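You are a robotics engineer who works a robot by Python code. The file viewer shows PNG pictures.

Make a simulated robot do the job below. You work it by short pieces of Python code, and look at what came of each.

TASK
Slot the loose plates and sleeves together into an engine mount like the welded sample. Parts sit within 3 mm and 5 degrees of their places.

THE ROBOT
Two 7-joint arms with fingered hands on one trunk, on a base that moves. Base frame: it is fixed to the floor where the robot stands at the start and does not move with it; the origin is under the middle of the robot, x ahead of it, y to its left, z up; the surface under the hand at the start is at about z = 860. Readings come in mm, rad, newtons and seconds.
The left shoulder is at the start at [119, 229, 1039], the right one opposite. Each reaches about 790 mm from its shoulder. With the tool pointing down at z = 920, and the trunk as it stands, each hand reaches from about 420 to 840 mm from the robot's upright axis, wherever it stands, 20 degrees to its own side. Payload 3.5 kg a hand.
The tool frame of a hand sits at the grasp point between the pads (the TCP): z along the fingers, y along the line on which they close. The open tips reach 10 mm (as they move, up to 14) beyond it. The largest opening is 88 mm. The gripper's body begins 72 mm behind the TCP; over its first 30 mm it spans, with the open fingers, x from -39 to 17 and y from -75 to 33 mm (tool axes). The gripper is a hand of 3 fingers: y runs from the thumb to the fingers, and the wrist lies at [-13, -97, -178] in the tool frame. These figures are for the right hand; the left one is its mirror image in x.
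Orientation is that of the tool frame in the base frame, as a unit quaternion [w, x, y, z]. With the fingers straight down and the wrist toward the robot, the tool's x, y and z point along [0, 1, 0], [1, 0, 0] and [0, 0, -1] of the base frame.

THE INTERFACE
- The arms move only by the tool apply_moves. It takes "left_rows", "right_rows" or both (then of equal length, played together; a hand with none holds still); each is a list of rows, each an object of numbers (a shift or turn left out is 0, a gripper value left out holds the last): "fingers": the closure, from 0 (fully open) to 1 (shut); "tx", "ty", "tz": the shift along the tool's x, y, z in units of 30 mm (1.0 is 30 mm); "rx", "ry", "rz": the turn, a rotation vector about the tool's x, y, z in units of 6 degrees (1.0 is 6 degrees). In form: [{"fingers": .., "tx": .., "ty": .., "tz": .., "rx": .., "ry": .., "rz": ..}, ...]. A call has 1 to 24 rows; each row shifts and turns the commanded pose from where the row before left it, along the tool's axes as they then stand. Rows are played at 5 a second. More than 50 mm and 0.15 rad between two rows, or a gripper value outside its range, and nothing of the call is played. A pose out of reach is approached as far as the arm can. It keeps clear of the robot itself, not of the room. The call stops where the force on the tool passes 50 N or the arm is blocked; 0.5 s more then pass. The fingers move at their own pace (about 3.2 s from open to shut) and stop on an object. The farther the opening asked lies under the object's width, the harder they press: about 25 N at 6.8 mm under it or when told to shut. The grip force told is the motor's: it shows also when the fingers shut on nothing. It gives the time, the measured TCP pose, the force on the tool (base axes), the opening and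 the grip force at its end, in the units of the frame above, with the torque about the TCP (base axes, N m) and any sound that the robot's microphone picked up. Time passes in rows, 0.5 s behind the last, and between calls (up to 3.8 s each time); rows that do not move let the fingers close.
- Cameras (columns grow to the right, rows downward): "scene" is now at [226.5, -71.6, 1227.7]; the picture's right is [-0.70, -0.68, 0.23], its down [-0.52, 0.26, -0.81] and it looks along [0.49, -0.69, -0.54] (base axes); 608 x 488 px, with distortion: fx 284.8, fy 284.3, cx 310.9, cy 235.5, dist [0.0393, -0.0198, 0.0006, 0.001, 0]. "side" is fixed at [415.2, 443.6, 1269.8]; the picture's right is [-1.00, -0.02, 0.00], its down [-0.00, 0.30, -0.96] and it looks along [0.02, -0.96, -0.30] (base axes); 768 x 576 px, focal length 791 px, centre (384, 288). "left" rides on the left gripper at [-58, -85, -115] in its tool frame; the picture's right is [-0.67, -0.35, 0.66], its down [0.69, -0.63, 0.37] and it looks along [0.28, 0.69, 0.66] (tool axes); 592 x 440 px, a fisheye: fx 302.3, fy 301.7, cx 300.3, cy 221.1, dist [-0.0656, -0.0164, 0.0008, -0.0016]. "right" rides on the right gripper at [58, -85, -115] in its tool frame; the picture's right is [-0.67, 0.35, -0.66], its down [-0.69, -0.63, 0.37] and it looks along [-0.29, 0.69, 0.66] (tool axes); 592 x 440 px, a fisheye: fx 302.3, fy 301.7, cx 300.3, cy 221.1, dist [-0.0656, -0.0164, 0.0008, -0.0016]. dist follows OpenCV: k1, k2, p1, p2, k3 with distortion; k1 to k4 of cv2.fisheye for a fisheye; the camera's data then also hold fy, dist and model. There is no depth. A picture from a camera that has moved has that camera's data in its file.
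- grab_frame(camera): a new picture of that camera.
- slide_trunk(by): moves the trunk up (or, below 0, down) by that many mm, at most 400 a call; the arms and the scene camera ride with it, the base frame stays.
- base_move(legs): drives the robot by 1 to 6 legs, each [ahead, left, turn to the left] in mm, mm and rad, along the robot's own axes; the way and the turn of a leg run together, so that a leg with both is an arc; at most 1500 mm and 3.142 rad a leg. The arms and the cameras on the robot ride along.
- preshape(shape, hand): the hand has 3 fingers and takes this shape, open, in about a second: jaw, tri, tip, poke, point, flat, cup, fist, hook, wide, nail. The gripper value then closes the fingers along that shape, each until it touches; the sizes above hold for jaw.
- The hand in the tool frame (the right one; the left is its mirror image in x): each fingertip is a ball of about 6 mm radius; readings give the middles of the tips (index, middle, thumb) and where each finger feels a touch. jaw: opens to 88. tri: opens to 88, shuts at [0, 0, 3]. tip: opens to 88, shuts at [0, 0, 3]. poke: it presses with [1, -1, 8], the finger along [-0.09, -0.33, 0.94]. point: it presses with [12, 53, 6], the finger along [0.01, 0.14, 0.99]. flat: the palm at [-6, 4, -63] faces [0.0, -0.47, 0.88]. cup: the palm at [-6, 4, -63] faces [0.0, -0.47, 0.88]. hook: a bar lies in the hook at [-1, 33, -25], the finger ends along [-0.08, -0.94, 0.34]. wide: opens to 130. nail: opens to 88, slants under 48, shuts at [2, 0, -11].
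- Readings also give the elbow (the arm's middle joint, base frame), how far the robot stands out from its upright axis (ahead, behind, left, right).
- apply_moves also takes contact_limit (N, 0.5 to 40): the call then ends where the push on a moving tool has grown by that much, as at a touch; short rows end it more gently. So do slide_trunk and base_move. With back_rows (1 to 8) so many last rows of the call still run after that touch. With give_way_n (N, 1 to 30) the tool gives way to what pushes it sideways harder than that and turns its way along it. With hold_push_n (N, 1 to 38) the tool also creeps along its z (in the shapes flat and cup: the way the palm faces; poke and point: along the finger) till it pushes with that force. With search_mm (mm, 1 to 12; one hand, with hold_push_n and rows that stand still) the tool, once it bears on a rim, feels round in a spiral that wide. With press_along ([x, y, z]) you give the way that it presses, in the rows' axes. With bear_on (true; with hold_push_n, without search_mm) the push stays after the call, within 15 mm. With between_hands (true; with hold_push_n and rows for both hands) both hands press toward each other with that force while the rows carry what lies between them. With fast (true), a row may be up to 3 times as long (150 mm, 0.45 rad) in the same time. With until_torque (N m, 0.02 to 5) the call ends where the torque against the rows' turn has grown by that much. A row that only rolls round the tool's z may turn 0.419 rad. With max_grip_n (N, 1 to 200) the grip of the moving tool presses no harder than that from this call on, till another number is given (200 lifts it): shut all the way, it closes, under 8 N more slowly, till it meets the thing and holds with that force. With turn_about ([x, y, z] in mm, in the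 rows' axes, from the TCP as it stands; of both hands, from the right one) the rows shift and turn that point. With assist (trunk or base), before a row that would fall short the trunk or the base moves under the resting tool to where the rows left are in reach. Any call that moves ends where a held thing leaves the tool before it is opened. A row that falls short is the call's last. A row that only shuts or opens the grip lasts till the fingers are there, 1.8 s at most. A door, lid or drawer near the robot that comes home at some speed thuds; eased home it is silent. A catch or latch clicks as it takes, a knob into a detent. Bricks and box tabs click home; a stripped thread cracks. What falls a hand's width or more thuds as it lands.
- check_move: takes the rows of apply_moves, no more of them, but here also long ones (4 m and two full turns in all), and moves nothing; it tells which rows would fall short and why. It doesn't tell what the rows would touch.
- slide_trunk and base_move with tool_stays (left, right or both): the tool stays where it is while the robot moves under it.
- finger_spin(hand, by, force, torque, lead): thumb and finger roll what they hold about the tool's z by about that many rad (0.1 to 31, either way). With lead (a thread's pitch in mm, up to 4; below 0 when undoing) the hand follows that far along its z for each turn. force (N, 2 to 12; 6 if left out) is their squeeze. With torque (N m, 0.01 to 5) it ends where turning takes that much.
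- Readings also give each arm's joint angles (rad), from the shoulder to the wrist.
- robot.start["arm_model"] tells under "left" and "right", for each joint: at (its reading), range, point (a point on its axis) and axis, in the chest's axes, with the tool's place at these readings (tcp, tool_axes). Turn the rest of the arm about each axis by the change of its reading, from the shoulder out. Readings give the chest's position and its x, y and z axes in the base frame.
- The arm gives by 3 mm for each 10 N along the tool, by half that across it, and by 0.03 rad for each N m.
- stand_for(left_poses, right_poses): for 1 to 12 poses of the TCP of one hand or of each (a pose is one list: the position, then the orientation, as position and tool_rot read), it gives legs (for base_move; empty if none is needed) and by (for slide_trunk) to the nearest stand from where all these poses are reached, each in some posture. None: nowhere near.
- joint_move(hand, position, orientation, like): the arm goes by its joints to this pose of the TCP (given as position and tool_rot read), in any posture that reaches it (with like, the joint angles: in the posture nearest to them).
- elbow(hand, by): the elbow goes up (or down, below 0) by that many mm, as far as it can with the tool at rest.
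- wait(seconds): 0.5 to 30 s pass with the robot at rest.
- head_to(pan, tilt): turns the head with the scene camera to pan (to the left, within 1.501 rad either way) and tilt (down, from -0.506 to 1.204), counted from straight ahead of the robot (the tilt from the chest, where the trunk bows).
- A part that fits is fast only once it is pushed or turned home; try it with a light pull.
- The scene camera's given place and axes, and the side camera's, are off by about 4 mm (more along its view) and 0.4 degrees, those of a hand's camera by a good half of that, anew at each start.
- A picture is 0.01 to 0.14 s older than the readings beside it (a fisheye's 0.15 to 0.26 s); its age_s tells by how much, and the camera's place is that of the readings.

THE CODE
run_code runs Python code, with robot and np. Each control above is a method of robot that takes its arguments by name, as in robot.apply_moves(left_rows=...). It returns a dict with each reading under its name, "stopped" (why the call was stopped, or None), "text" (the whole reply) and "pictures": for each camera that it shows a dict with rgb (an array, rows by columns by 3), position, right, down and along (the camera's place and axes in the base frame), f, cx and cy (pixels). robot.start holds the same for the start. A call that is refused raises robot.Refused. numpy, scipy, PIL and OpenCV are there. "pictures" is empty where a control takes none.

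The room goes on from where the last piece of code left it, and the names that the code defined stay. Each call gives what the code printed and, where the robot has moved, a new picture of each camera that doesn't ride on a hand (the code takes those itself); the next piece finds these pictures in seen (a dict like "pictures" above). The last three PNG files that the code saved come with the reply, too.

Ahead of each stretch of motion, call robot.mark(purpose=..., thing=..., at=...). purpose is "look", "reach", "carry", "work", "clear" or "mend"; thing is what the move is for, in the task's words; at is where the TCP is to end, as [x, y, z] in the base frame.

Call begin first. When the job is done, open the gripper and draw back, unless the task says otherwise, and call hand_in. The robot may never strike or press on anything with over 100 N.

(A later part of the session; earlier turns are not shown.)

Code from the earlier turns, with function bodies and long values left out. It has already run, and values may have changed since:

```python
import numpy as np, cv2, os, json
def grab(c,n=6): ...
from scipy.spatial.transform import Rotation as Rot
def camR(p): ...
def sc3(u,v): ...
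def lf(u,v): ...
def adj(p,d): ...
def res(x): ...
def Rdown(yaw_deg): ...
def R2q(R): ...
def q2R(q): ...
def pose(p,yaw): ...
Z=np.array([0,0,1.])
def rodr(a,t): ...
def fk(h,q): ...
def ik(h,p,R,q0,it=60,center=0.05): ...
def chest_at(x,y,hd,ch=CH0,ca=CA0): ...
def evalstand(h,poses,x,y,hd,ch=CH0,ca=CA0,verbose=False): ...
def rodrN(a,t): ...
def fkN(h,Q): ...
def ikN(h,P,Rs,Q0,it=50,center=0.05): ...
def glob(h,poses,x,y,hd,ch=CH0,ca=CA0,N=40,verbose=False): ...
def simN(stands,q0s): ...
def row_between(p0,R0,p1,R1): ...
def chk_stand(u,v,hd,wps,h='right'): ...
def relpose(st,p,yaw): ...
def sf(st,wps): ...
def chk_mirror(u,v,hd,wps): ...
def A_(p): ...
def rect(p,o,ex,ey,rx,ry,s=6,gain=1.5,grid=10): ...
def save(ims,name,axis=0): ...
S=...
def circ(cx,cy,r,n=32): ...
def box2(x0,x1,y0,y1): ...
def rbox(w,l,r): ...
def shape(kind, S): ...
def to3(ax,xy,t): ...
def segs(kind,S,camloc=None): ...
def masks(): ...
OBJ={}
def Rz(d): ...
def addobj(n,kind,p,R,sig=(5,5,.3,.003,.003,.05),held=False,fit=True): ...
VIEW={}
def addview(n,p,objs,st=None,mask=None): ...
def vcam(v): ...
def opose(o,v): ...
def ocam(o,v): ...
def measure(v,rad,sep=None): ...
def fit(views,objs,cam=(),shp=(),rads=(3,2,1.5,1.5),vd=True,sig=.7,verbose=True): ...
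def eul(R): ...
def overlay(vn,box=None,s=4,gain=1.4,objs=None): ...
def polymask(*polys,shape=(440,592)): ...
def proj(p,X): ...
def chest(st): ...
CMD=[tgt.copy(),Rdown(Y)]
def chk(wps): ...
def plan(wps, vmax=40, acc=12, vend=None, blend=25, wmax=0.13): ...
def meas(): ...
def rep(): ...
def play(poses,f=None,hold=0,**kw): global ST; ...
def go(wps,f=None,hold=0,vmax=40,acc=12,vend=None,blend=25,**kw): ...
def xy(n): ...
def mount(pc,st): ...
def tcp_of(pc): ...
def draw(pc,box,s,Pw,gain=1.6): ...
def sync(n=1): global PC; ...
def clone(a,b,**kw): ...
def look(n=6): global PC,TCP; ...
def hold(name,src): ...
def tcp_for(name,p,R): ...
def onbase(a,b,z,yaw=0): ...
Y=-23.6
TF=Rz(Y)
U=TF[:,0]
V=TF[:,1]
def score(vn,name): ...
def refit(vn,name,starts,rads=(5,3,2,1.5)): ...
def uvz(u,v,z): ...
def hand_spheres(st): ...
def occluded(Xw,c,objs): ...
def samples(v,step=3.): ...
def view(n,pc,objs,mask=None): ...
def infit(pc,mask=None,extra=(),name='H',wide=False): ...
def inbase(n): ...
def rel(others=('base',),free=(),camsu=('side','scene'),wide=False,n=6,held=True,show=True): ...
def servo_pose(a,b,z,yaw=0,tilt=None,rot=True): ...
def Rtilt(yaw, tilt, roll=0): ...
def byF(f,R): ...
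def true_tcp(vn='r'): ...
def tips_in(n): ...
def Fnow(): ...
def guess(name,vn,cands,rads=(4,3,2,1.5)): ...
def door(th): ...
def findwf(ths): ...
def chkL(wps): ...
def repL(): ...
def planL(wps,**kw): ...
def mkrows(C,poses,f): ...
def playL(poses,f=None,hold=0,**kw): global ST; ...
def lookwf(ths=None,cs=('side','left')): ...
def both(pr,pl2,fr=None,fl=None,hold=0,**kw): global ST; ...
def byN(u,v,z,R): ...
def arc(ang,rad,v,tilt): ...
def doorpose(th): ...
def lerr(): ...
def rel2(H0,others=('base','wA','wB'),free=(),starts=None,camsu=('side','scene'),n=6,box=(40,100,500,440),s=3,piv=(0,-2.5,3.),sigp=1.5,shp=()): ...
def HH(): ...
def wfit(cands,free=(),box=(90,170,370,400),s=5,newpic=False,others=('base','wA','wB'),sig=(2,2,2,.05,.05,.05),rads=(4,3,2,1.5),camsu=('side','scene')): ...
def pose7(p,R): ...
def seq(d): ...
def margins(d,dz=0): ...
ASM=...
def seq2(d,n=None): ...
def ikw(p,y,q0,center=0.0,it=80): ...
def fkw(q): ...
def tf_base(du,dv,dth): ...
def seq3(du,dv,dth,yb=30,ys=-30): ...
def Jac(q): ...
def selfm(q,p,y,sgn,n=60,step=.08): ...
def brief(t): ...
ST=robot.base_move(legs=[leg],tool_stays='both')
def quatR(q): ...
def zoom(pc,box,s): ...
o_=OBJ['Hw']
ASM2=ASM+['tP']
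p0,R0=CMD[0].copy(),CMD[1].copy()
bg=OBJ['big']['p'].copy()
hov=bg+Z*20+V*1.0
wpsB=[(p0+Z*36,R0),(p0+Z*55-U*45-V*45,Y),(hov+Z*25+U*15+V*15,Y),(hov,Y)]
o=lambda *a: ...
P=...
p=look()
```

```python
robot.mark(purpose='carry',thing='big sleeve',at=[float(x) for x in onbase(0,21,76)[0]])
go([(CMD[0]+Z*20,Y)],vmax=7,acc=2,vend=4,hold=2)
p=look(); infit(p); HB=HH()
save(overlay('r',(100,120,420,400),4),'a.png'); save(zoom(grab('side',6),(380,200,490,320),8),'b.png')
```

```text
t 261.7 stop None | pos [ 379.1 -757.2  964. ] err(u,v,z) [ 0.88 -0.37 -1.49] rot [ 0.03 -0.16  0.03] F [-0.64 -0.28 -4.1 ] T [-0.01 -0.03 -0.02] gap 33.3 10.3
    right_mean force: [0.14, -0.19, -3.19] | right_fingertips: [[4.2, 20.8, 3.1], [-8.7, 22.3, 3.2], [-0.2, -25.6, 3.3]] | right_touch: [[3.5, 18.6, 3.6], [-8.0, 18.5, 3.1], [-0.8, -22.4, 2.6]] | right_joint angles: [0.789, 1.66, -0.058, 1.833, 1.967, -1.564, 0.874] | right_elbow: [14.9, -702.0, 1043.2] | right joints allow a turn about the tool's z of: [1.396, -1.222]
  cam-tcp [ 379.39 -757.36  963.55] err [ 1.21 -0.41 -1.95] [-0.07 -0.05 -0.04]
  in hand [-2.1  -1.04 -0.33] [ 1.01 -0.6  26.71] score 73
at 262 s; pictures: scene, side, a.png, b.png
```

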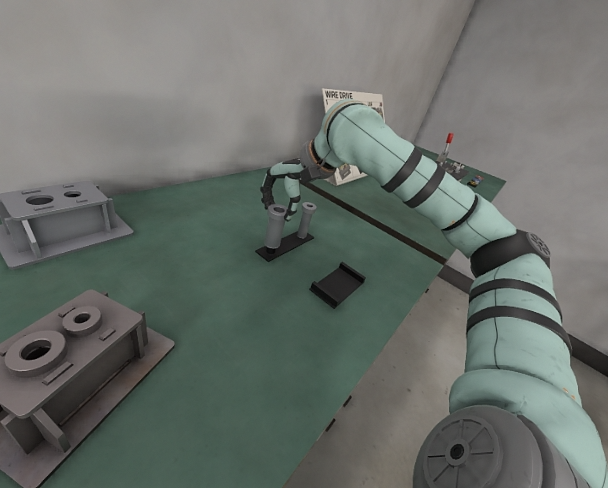

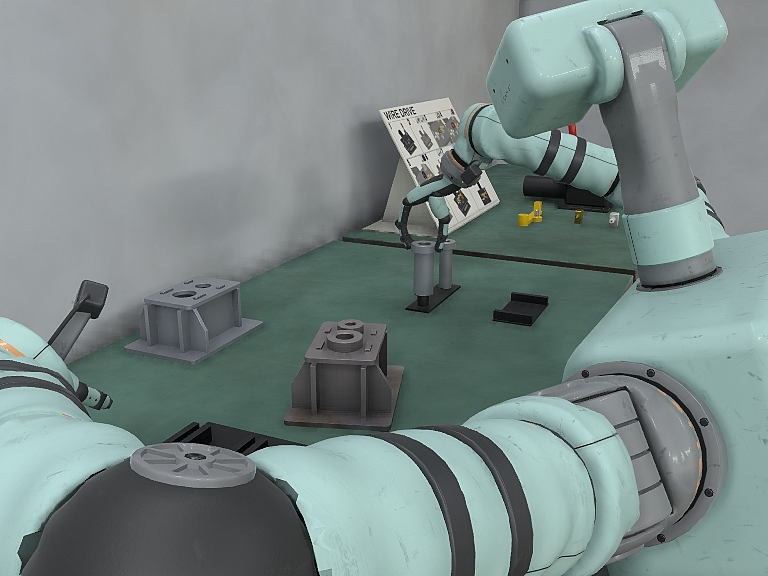

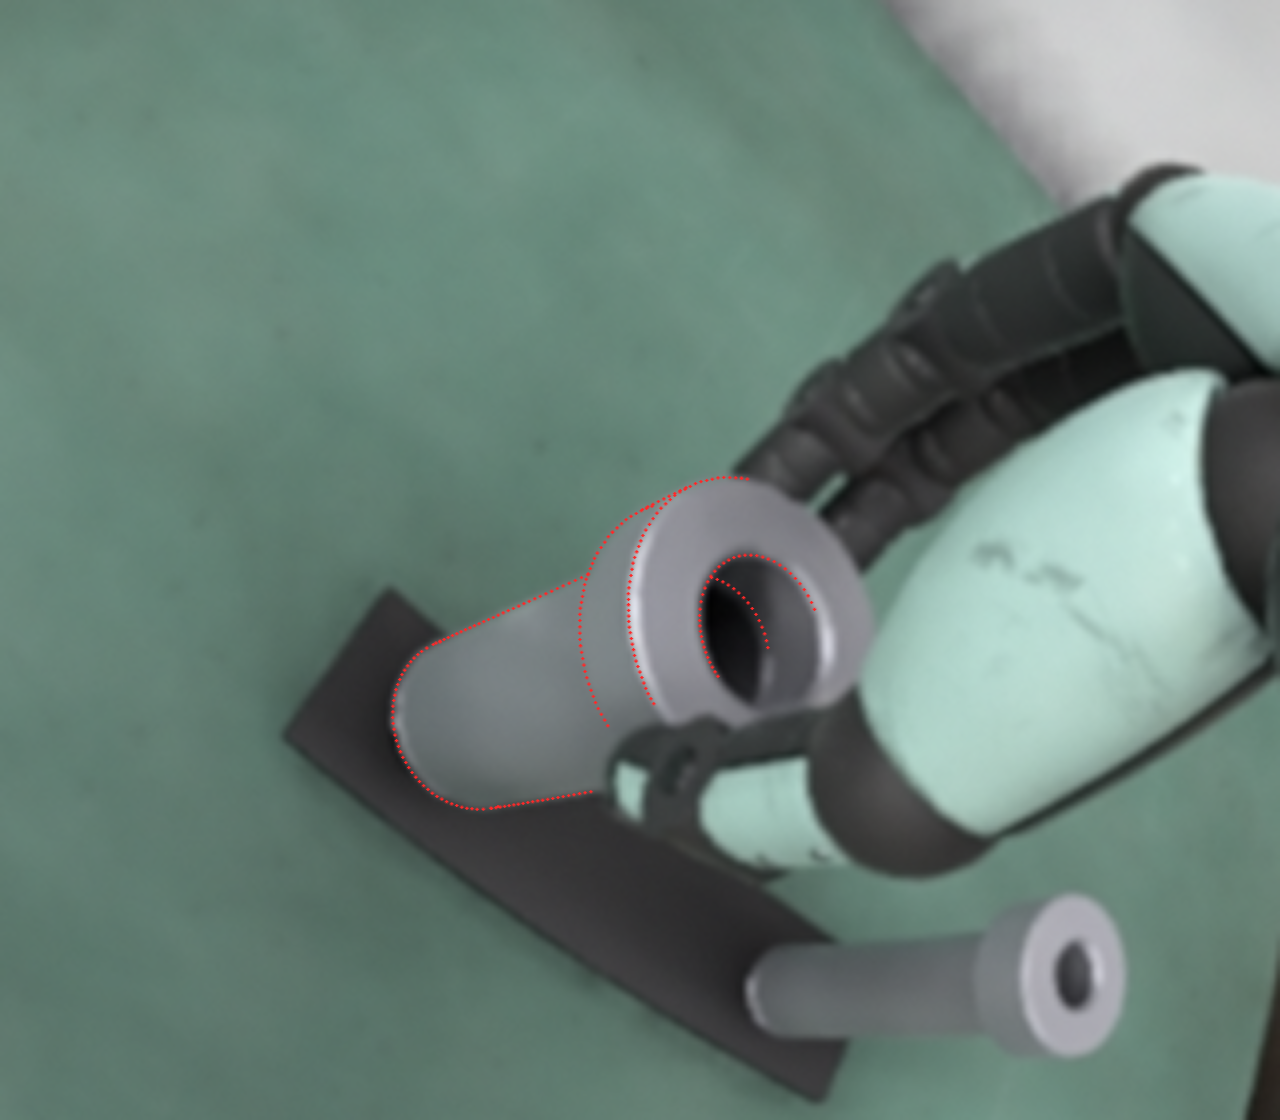

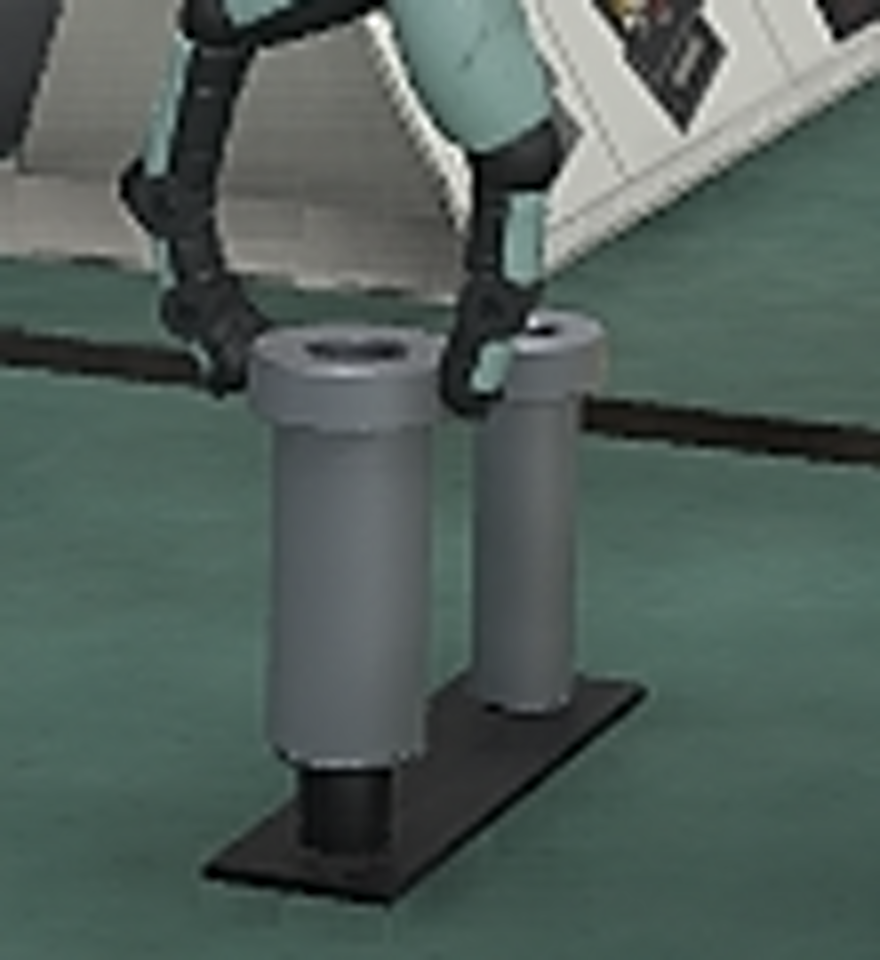

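```python
go([(CMD[0]+Z*58,Y)],vmax=10,acc=3,vend=4)
p=look(); infit(p); HB=HH()
save(overlay('r',(100,120,420,400),4),'a.png'); save(zoom(grab('side',6),(380,170,490,320),7),'b.png')
pt=onbase(1.0,22,65.85+81.3+11)[0]
wps=[(CMD[0]+Z*8+U*20+V*22,Y),(pt+Z*6-U*25-V*25,Y),(pt,Y)]
P=plan(wps,26,4,3.5,60); print(len(P),CMD[0],pt,chk(P+[(pt-Z*85,Y)]))
```

```text
t 263.8 stop None | pos [ 378.6 -757.6 1023.5] err(u,v,z) [ 0.59 -0.94  0.01] rot [-0.13 -0.19  0.03] F [ 0.59  0.15 -3.2 ] T [ 0.02 -0.02 -0.01] gap 33.3 10.4
    right_fingertips: [[4.2, 20.8, 3.1], [-8.7, 22.3, 3.2], [-0.2, -25.6, 3.3]] | right_touch: [[4.6, 18.4, 2.9], [-8.5, 18.3, 3.0], [-0.7, -21.7, 3.3]] | right_joint angles: [1.087, 1.662, -0.194, 1.738, 2.101, -1.763, 0.922] | right_elbow: [32.6, -702.8, 1062.3] | right joints allow a turn about the tool's z of: [1.396, -1.047]
  cam-tcp [ 377.49 -758.5  1022.62] err [-0.07 -2.21 -0.87] [-0.02 -0.13 -0.1 ]
  in hand [-2.21 -0.59  0.16] [ 0.62 -0.12 23.71] score 63
21 [ 378.44 -756.51 1023.49] [ 715.46 -594.94 1024.42] every row is in reach
at 264 s; pictures: scene, side, a.png, b.png
```

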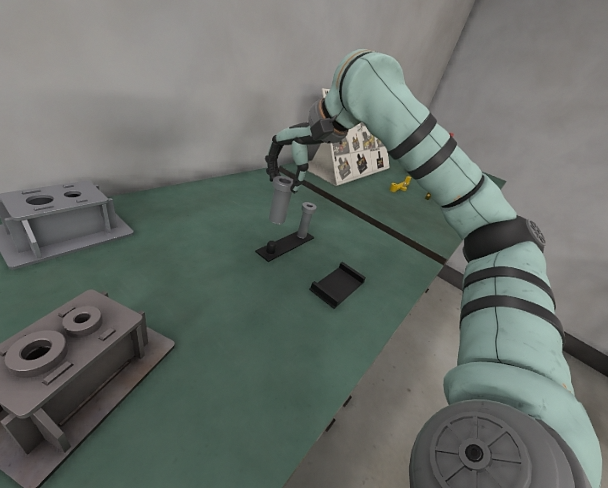

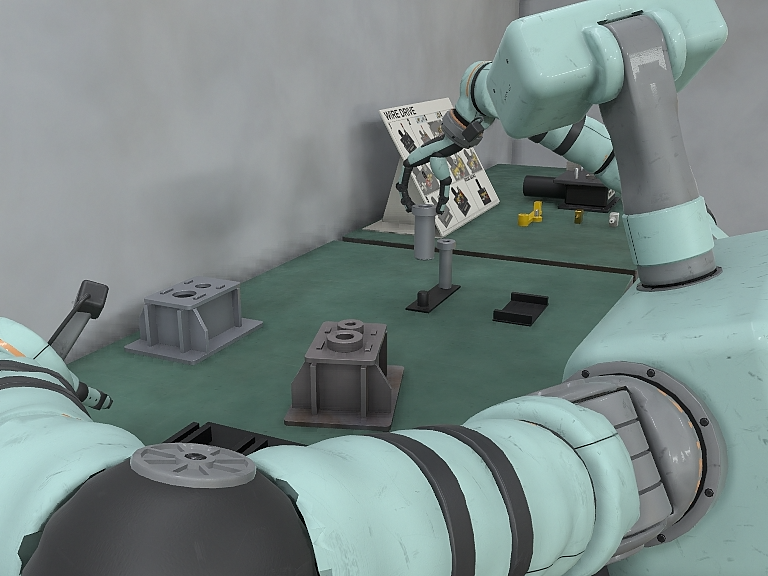

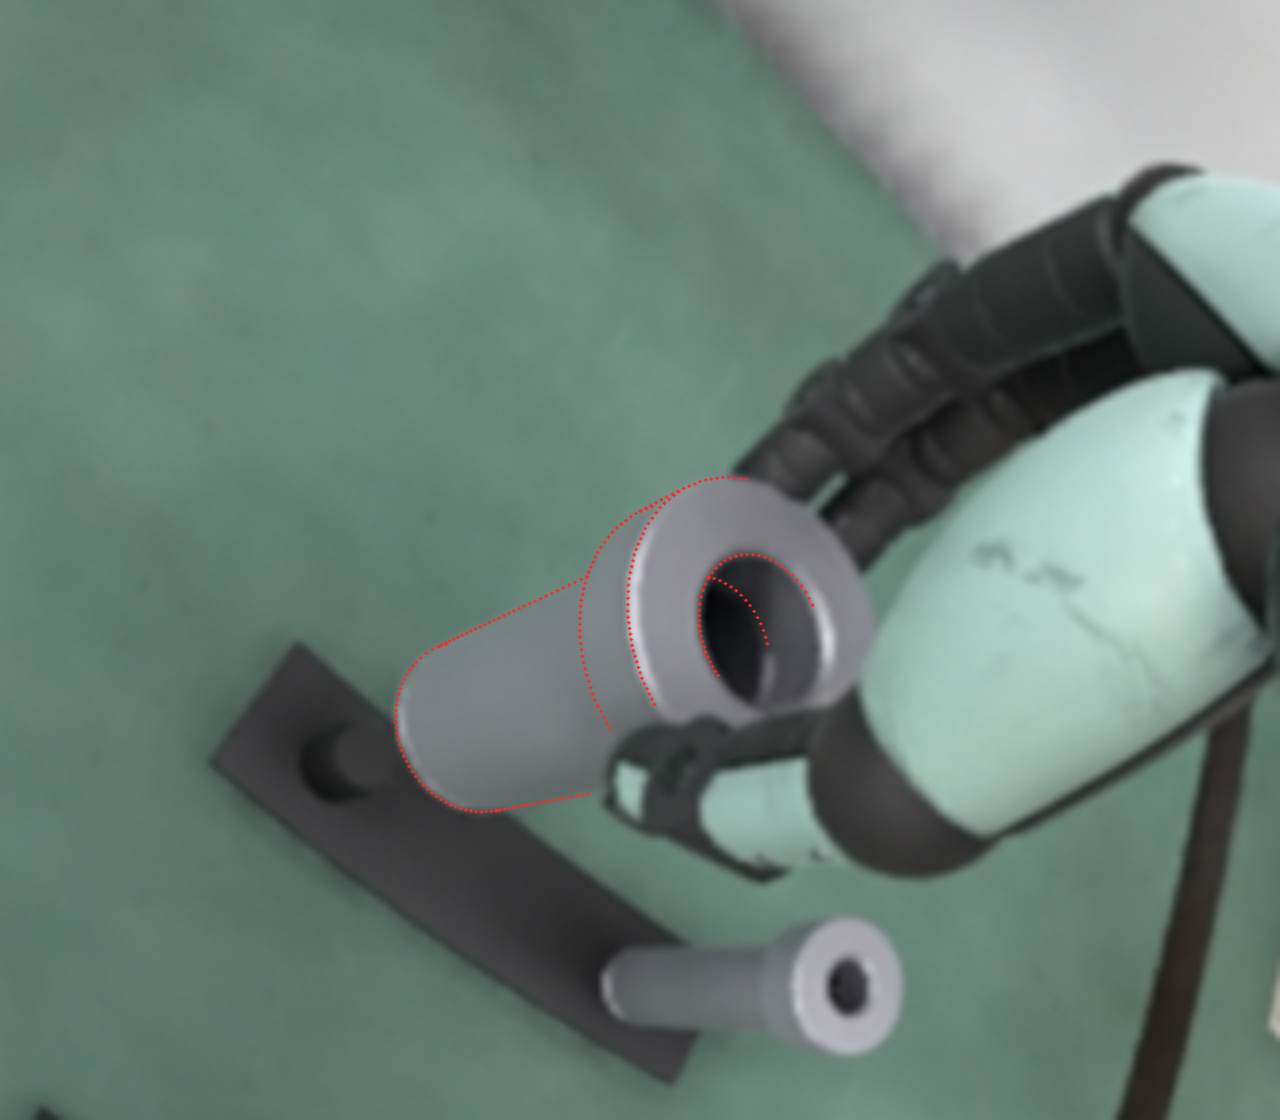

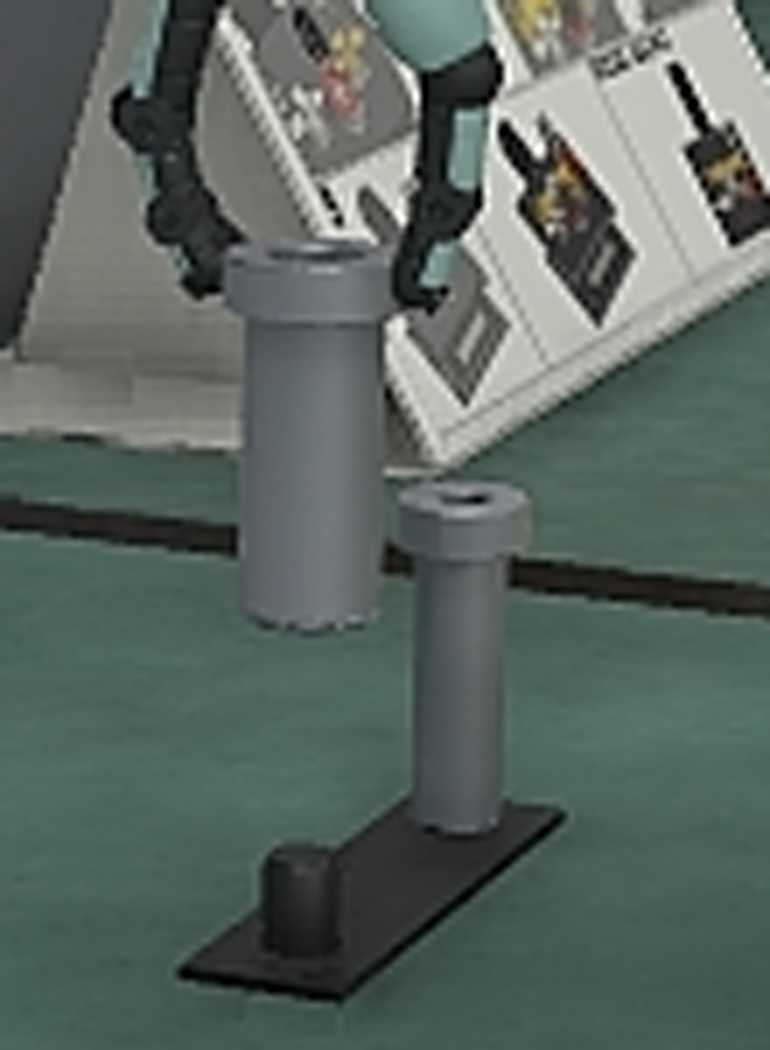

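```python
play(P,hold=2)
LS=S['fh']+S['sl']
def axis_info():
    o=OBJ['Hw']; bb=OBJ['base']; pz=(o['p']-bb['p'])@bb['R']; az=bb['R'].T@o['R'][:,2]
    at=lambda z: (pz+az*(z-pz[2])/az[2])[:2]
    print('   top',pz,'tilt(a,b)',np.degrees(az[:2]),'bottom',pz-az*LS,'| axis at z63',at(63),'at z0',at(0)); return pz,az
def sleeve_pose(a,b,z,k=1.0):
    o=OBJ['Hw']; bb=OBJ['base']; pt=bb['p']+bb['R']@np.array([a,b,z],float)
    dR=Rot.from_rotvec(k*np.cross(o['R'][:,2],bb['R'][:,2])).as_matrix()
    return CMD[0]+(pt+dR@(TCP[0]-o['p'])-TCP[0]),dR@CMD[1]
SS=[(0,0,0),(2,0,0),(-2,0,0),(0,2,0),(0,-2,0)]
rel2(HB,others=ASM2,starts=SS,box=(60,140,400,440),s=4,piv=(0,0,3)); axis_info()
```

```text
t 269.3 stop None | pos [ 715.  -594.3 1023.4] err(u,v,z) [-0.68  0.4  -1.02] rot [-0.13 -0.19  0.03] F [-0.37 -0.16 -3.7 ] T [ 0.05 -0.04 -0.03] gap 33.5 10.1
    right_mean force: [0.24, -0.29, -3.13] | right_fingertips: [[4.2, 20.8, 3.1], [-8.7, 22.3, 3.2], [-1.1, -25.9, 2.0]] | right_touch: [[3.8, 18.5, 3.3], [-8.5, 17.4, 3.3], [-1.3, -23.0, 1.6]] | right_joint angles: [2.032, 0.487, -0.731, 0.581, 1.433, -1.703, 0.888] | right_elbow: [353.7, -536.9, 1094.8] | right joints allow a turn about the tool's z of: [0.349, -0.349]
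  cam-tcp [ 715.09 -595.85 1023.97] err [ 0.03 -0.98 -0.45] [-0.15 -0.07 -0.16]
   Hw [ -0.52  19.85 158.67] [ 0.87 -0.3  23.54] [50, 36, 42]
   in hand [-1.2  -1.57 -0.97] [ 1.04 -0.31 23.71] view d [-0.27 -1.14 -0.67] [ 0.16  0.16 -0.04]
   top [ -0.52  19.85 158.67] tilt(a,b) [ 0.07 -0.92] bottom [-0.62 21.15 77.42] | axis at z63 [-0.64 21.39] at z0 [-0.72 22.4 ]
at 269 s; pictures: scene, side, a.png, b.png
```

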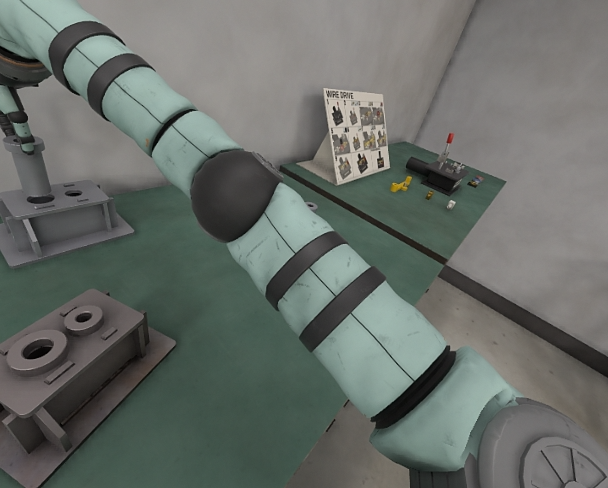

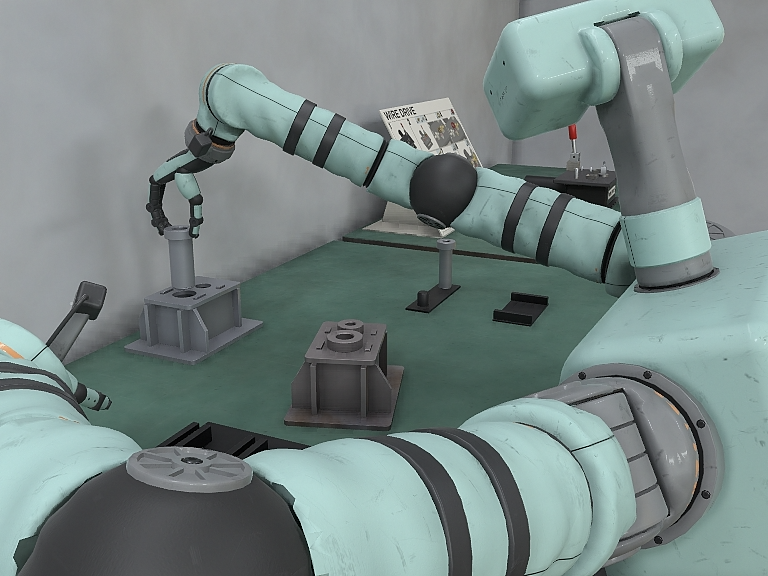

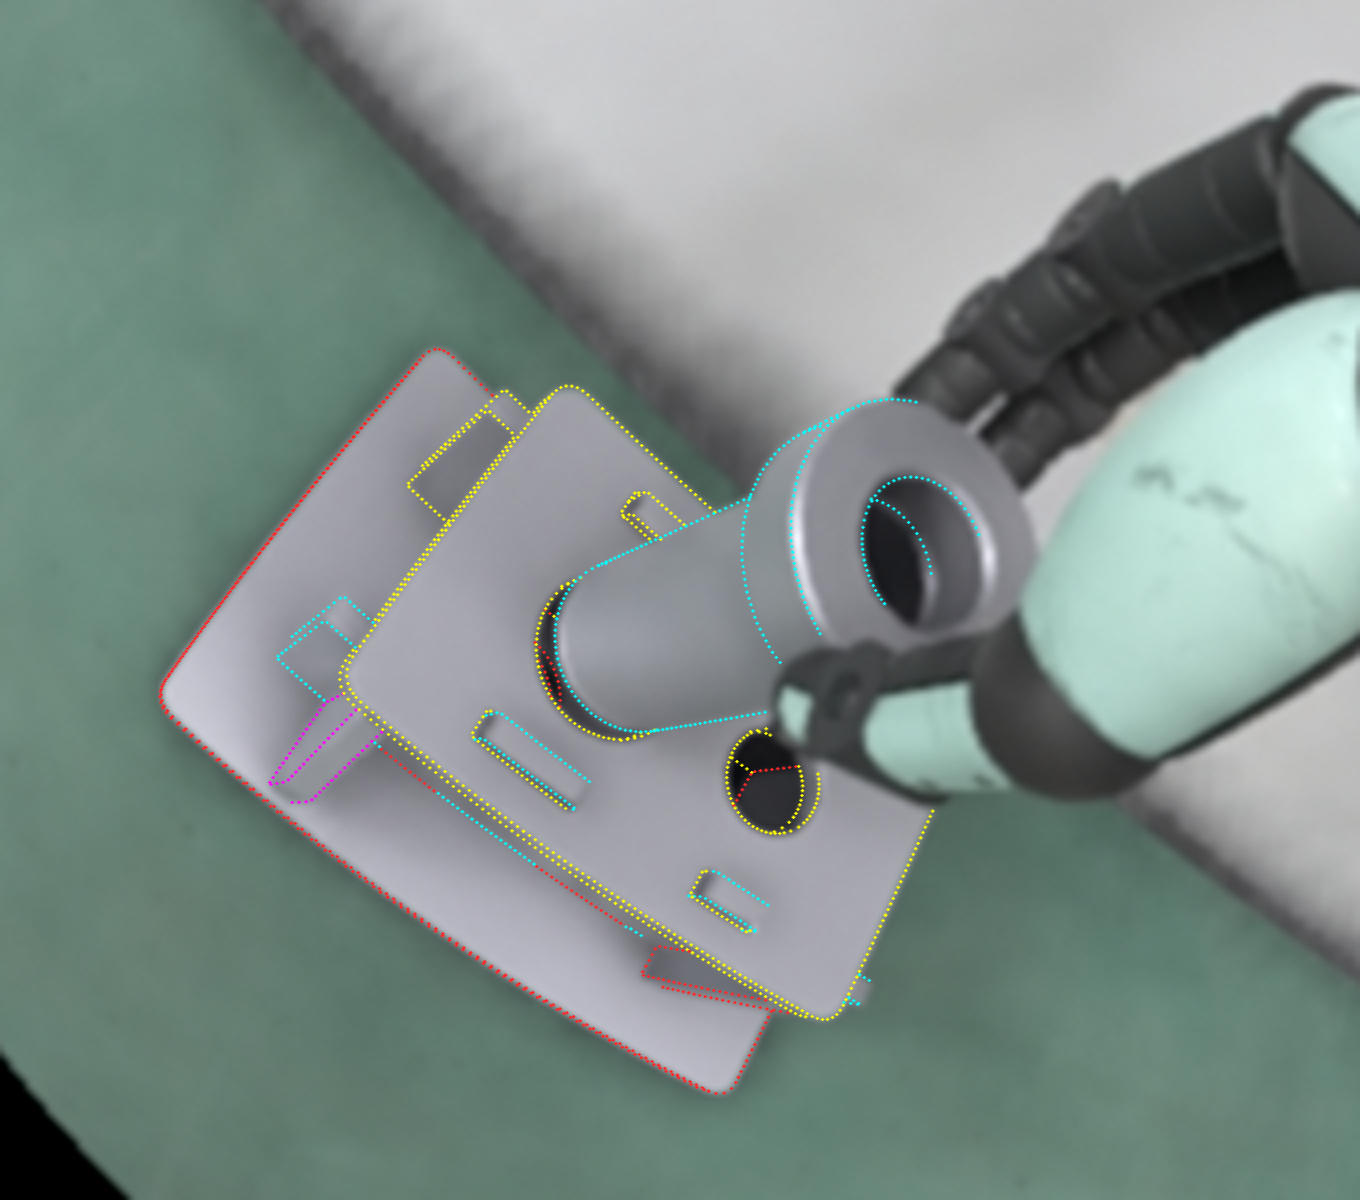

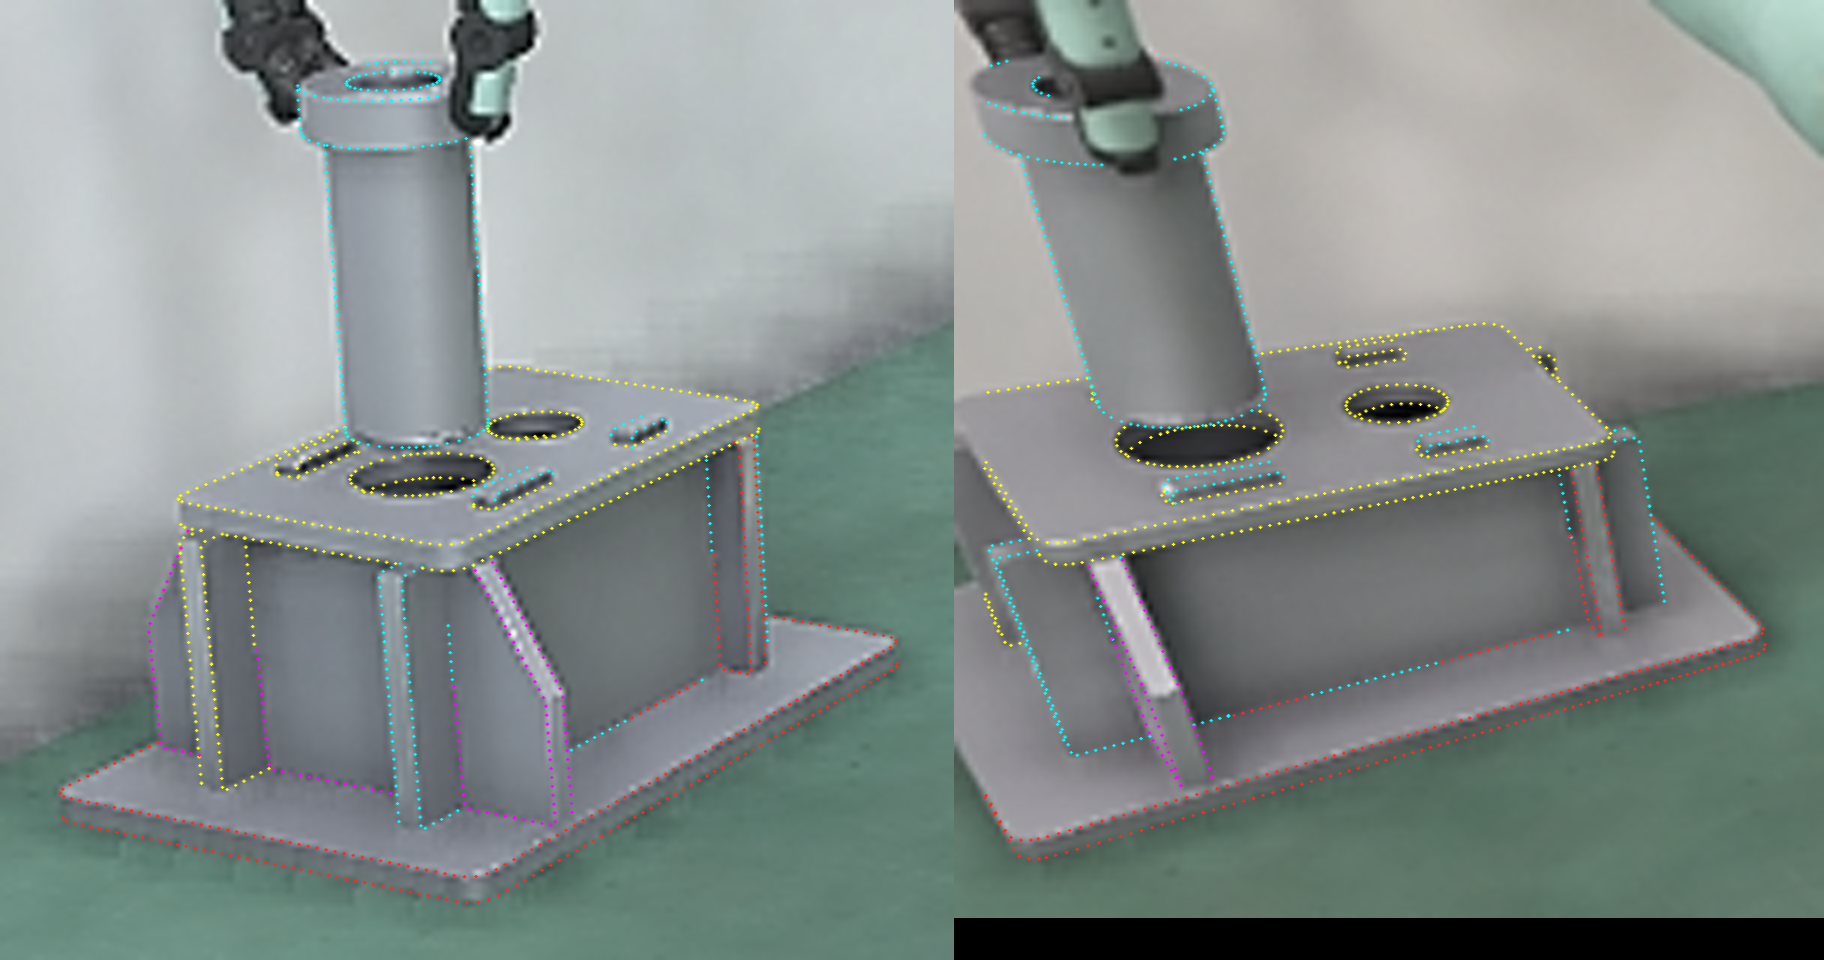

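```python
AB=(-0.05,19.98); ZT=65.85+LS
go([sleeve_pose(*AB,ZT+2.2)],vmax=5,acc=2,vend=1.5,hold=3)
rel2(HH(),others=ASM2,starts=SS,box=(60,140,400,440),s=4,piv=(0,0,3)); pz,az=axis_info()
bt=pz-az*LS
if np.hypot(bt[0]-AB[0],bt[1]-AB[1])<1.2:
    play([sleeve_pose(*AB,ZT+z) for z in (1.5,0.7,-0.1,-1,-2,-3.2,-4.5)],hold=2)
    rel2(HH(),others=ASM2,starts=SS,box=(60,140,400,440),s=4,piv=(0,0,3)); pz,az=axis_info()
```

```text
t 270.7 stop None | pos [ 716.7 -595.1 1015.2] err(u,v,z) [0.73 0.24 0.16] rot [-0.04  0.29 -0.07] F [-0.53  0.21 -4.  ] T [ 0.02 -0.01  0.  ] gap 33.5 10.2
    right_mean force: [0.16, -0.17, -3.11] | right_fingertips: [[4.2, 20.8, 3.1], [-8.7, 22.3, 3.2], [0.0, -26.1, 2.0]] | right_touch: [[3.5, 18.3, 2.8], [-8.7, 17.7, 3.0], [-1.0, -22.8, 3.1]] | right_joint angles: [2.012, 0.487, -0.738, 0.604, 1.422, -1.703, 0.899] | right_elbow: [350.5, -541.4, 1084.3] | right joints allow a turn about the tool's z of: [0.349, -0.349]
  cam-tcp [ 714.91 -594.98 1016.19] err [-0.96 -0.37  1.15] [-0.03  0.26 -0.26]
   Hw [ -0.07  20.5  149.3 ] [ 0.65  1.   23.47] [47, 31, 35]
   in hand [-1.25 -0.59  0.64] [ 1.44  0.43 23.75] view d [-0.74 -0.98  0.61] [0.15 0.08 0.07]
   top [ -0.07  20.5  149.3 ] tilt(a,b) [ 1.17 -0.19] bottom [-1.73 20.78 68.06] | axis at z63 [-1.83 20.79] at z0 [-3.13 21.01]
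at 271 s; pictures: scene, side, a.png, b.png
```

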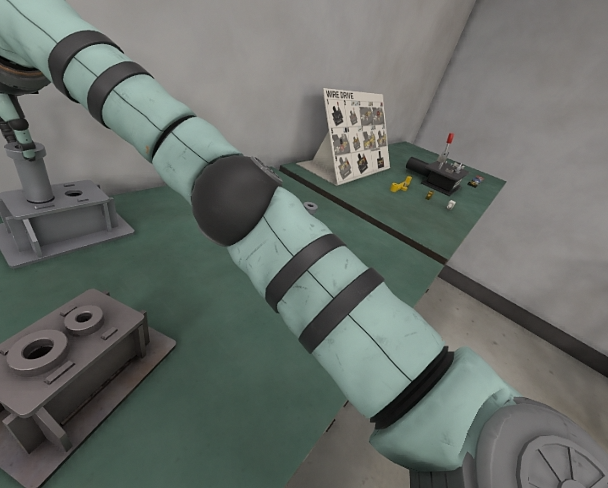

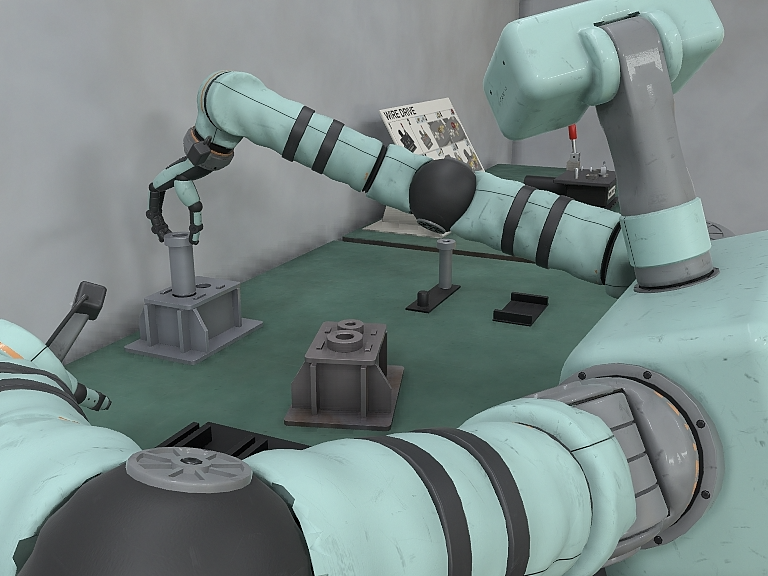

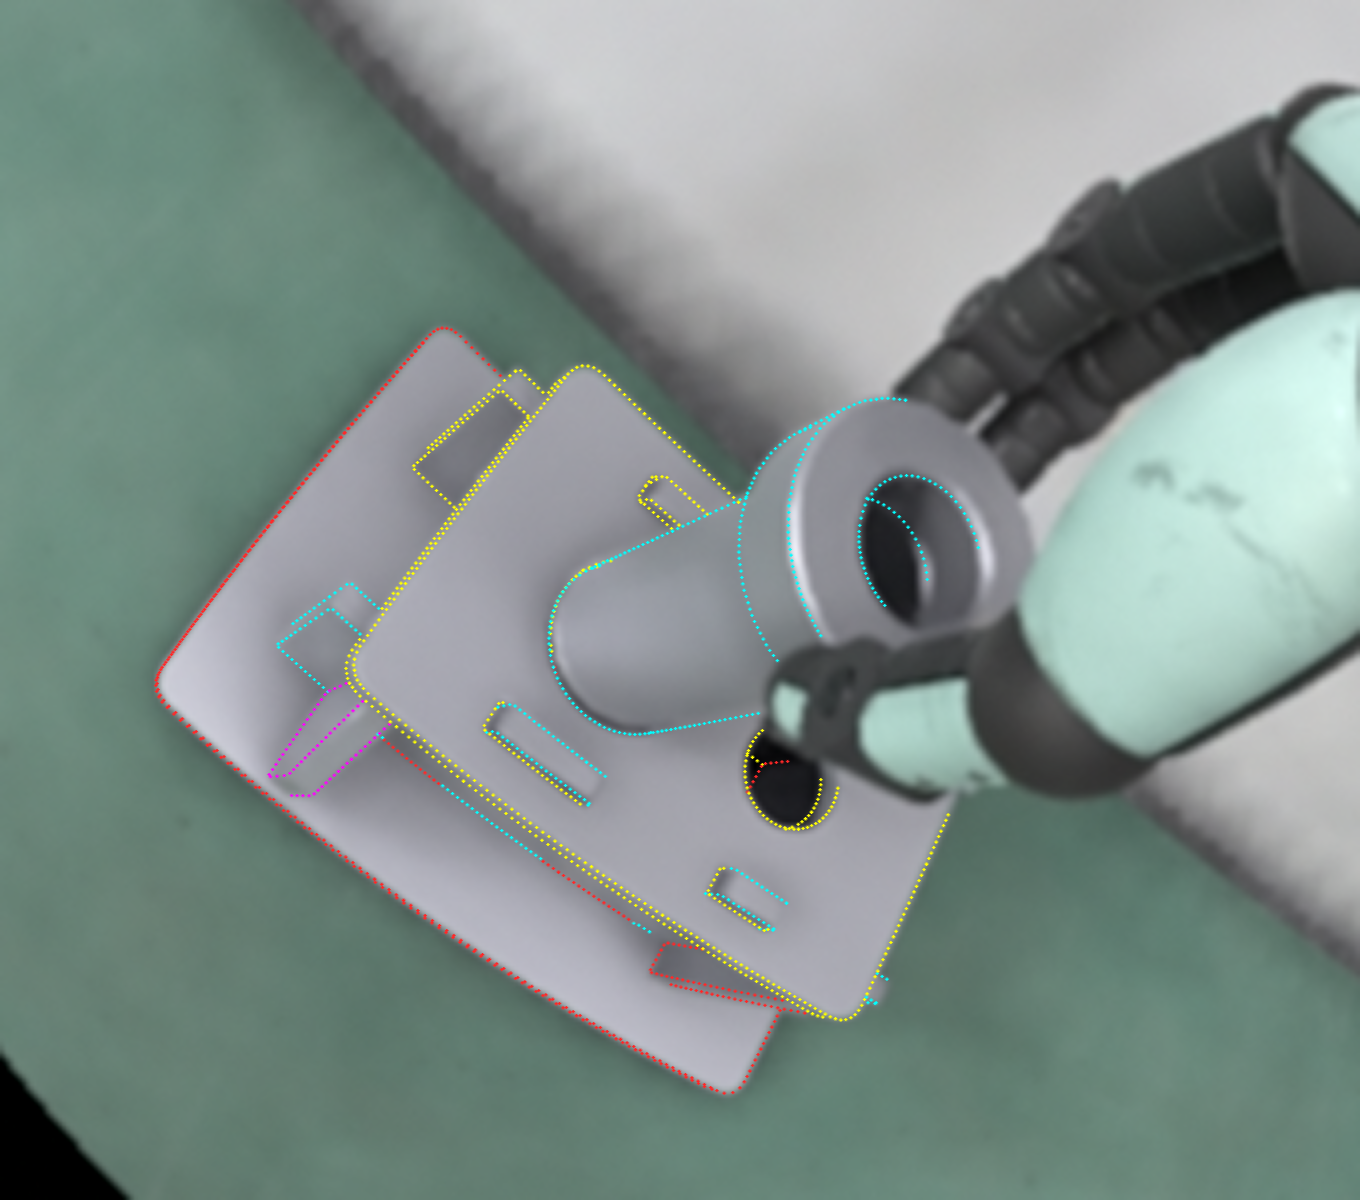

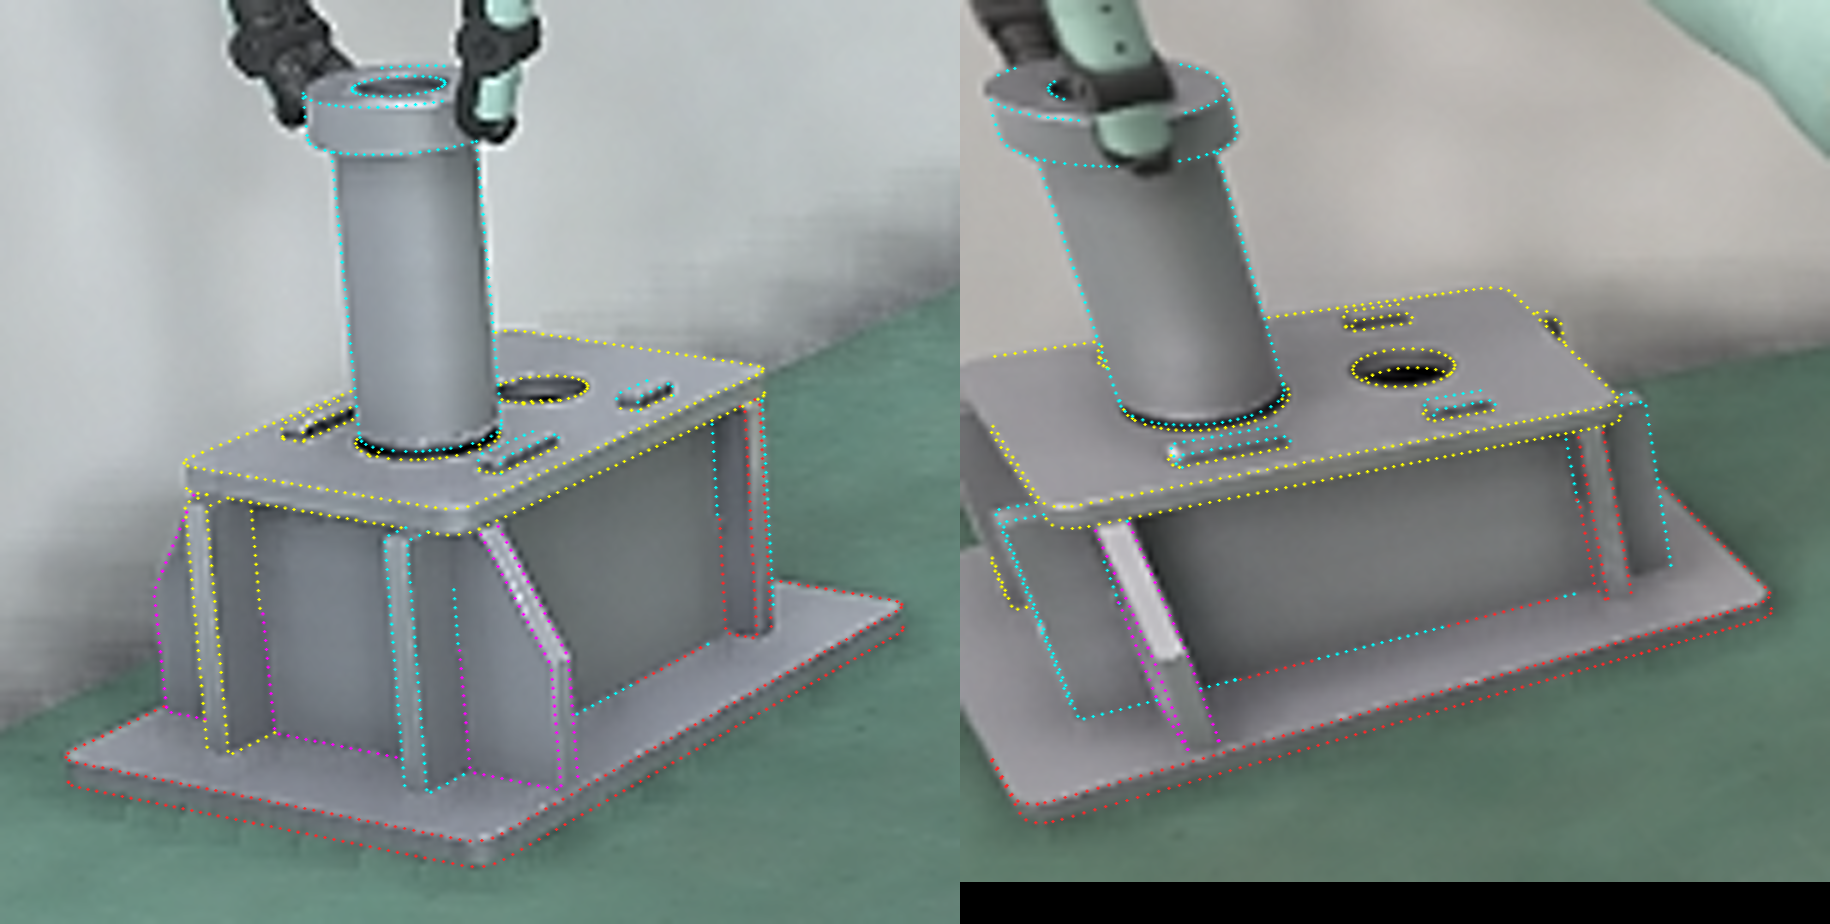

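```python
play([sleeve_pose(*AB,ZT+z) for z in (1.8,1.2,0.5,-0.3,-1.1,-2,-3)],hold=2)
rel2(HH(),others=ASM2,starts=SS,box=(60,140,400,440),s=4,piv=(0,0,3)); pz,az=axis_info()
```

```text
t 273.3 stop None | pos [ 715.4 -595.8 1010.4] err(u,v,z) [-0.19 -0.41  0.54] rot [-0.15  0.15 -0.06] F [-0.01 -0.22 -4.2 ] T [ 0.03  0.06 -0.02] gap 33.5 10.3
    right_mean force: [-0.23, 0.33, -3.4] | right_fingertips: [[4.2, 20.8, 3.1], [-8.7, 22.3, 3.2], [0.0, -26.1, 2.0]] | right_touch: [[4.0, 17.8, 3.3], [-7.4, 18.4, 2.7], [-1.3, -20.8, 2.4]] | right_joint angles: [1.974, 0.511, -0.744, 0.688, 1.408, -1.7, 0.935] | right_elbow: [352.0, -552.3, 1075.0] | right joints allow a turn about the tool's z of: [0.524, -0.524]
  cam-tcp [ 714.64 -594.81 1010.3 ] err [-1.28  0.2   0.44] [-0.01  0.15 -0.16]
   Hw [ -0.47  19.81 143.59] [ 0.06 -0.44 23.6 ] [39, 32, 31]
   in hand [-1.99 -0.7   0.46] [ 1.52  0.1  23.78] view d [-0.35 -0.89  1.19] [0.34 0.05 0.06]
   top [ -0.47  19.81 143.59] tilt(a,b) [-0.38 -0.23] bottom [ 0.07 20.14 62.34] | axis at z63 [ 0.06 20.13] at z0 [ 0.48 20.38]
at 273 s; pictures: scene, side, a.png, b.png
```

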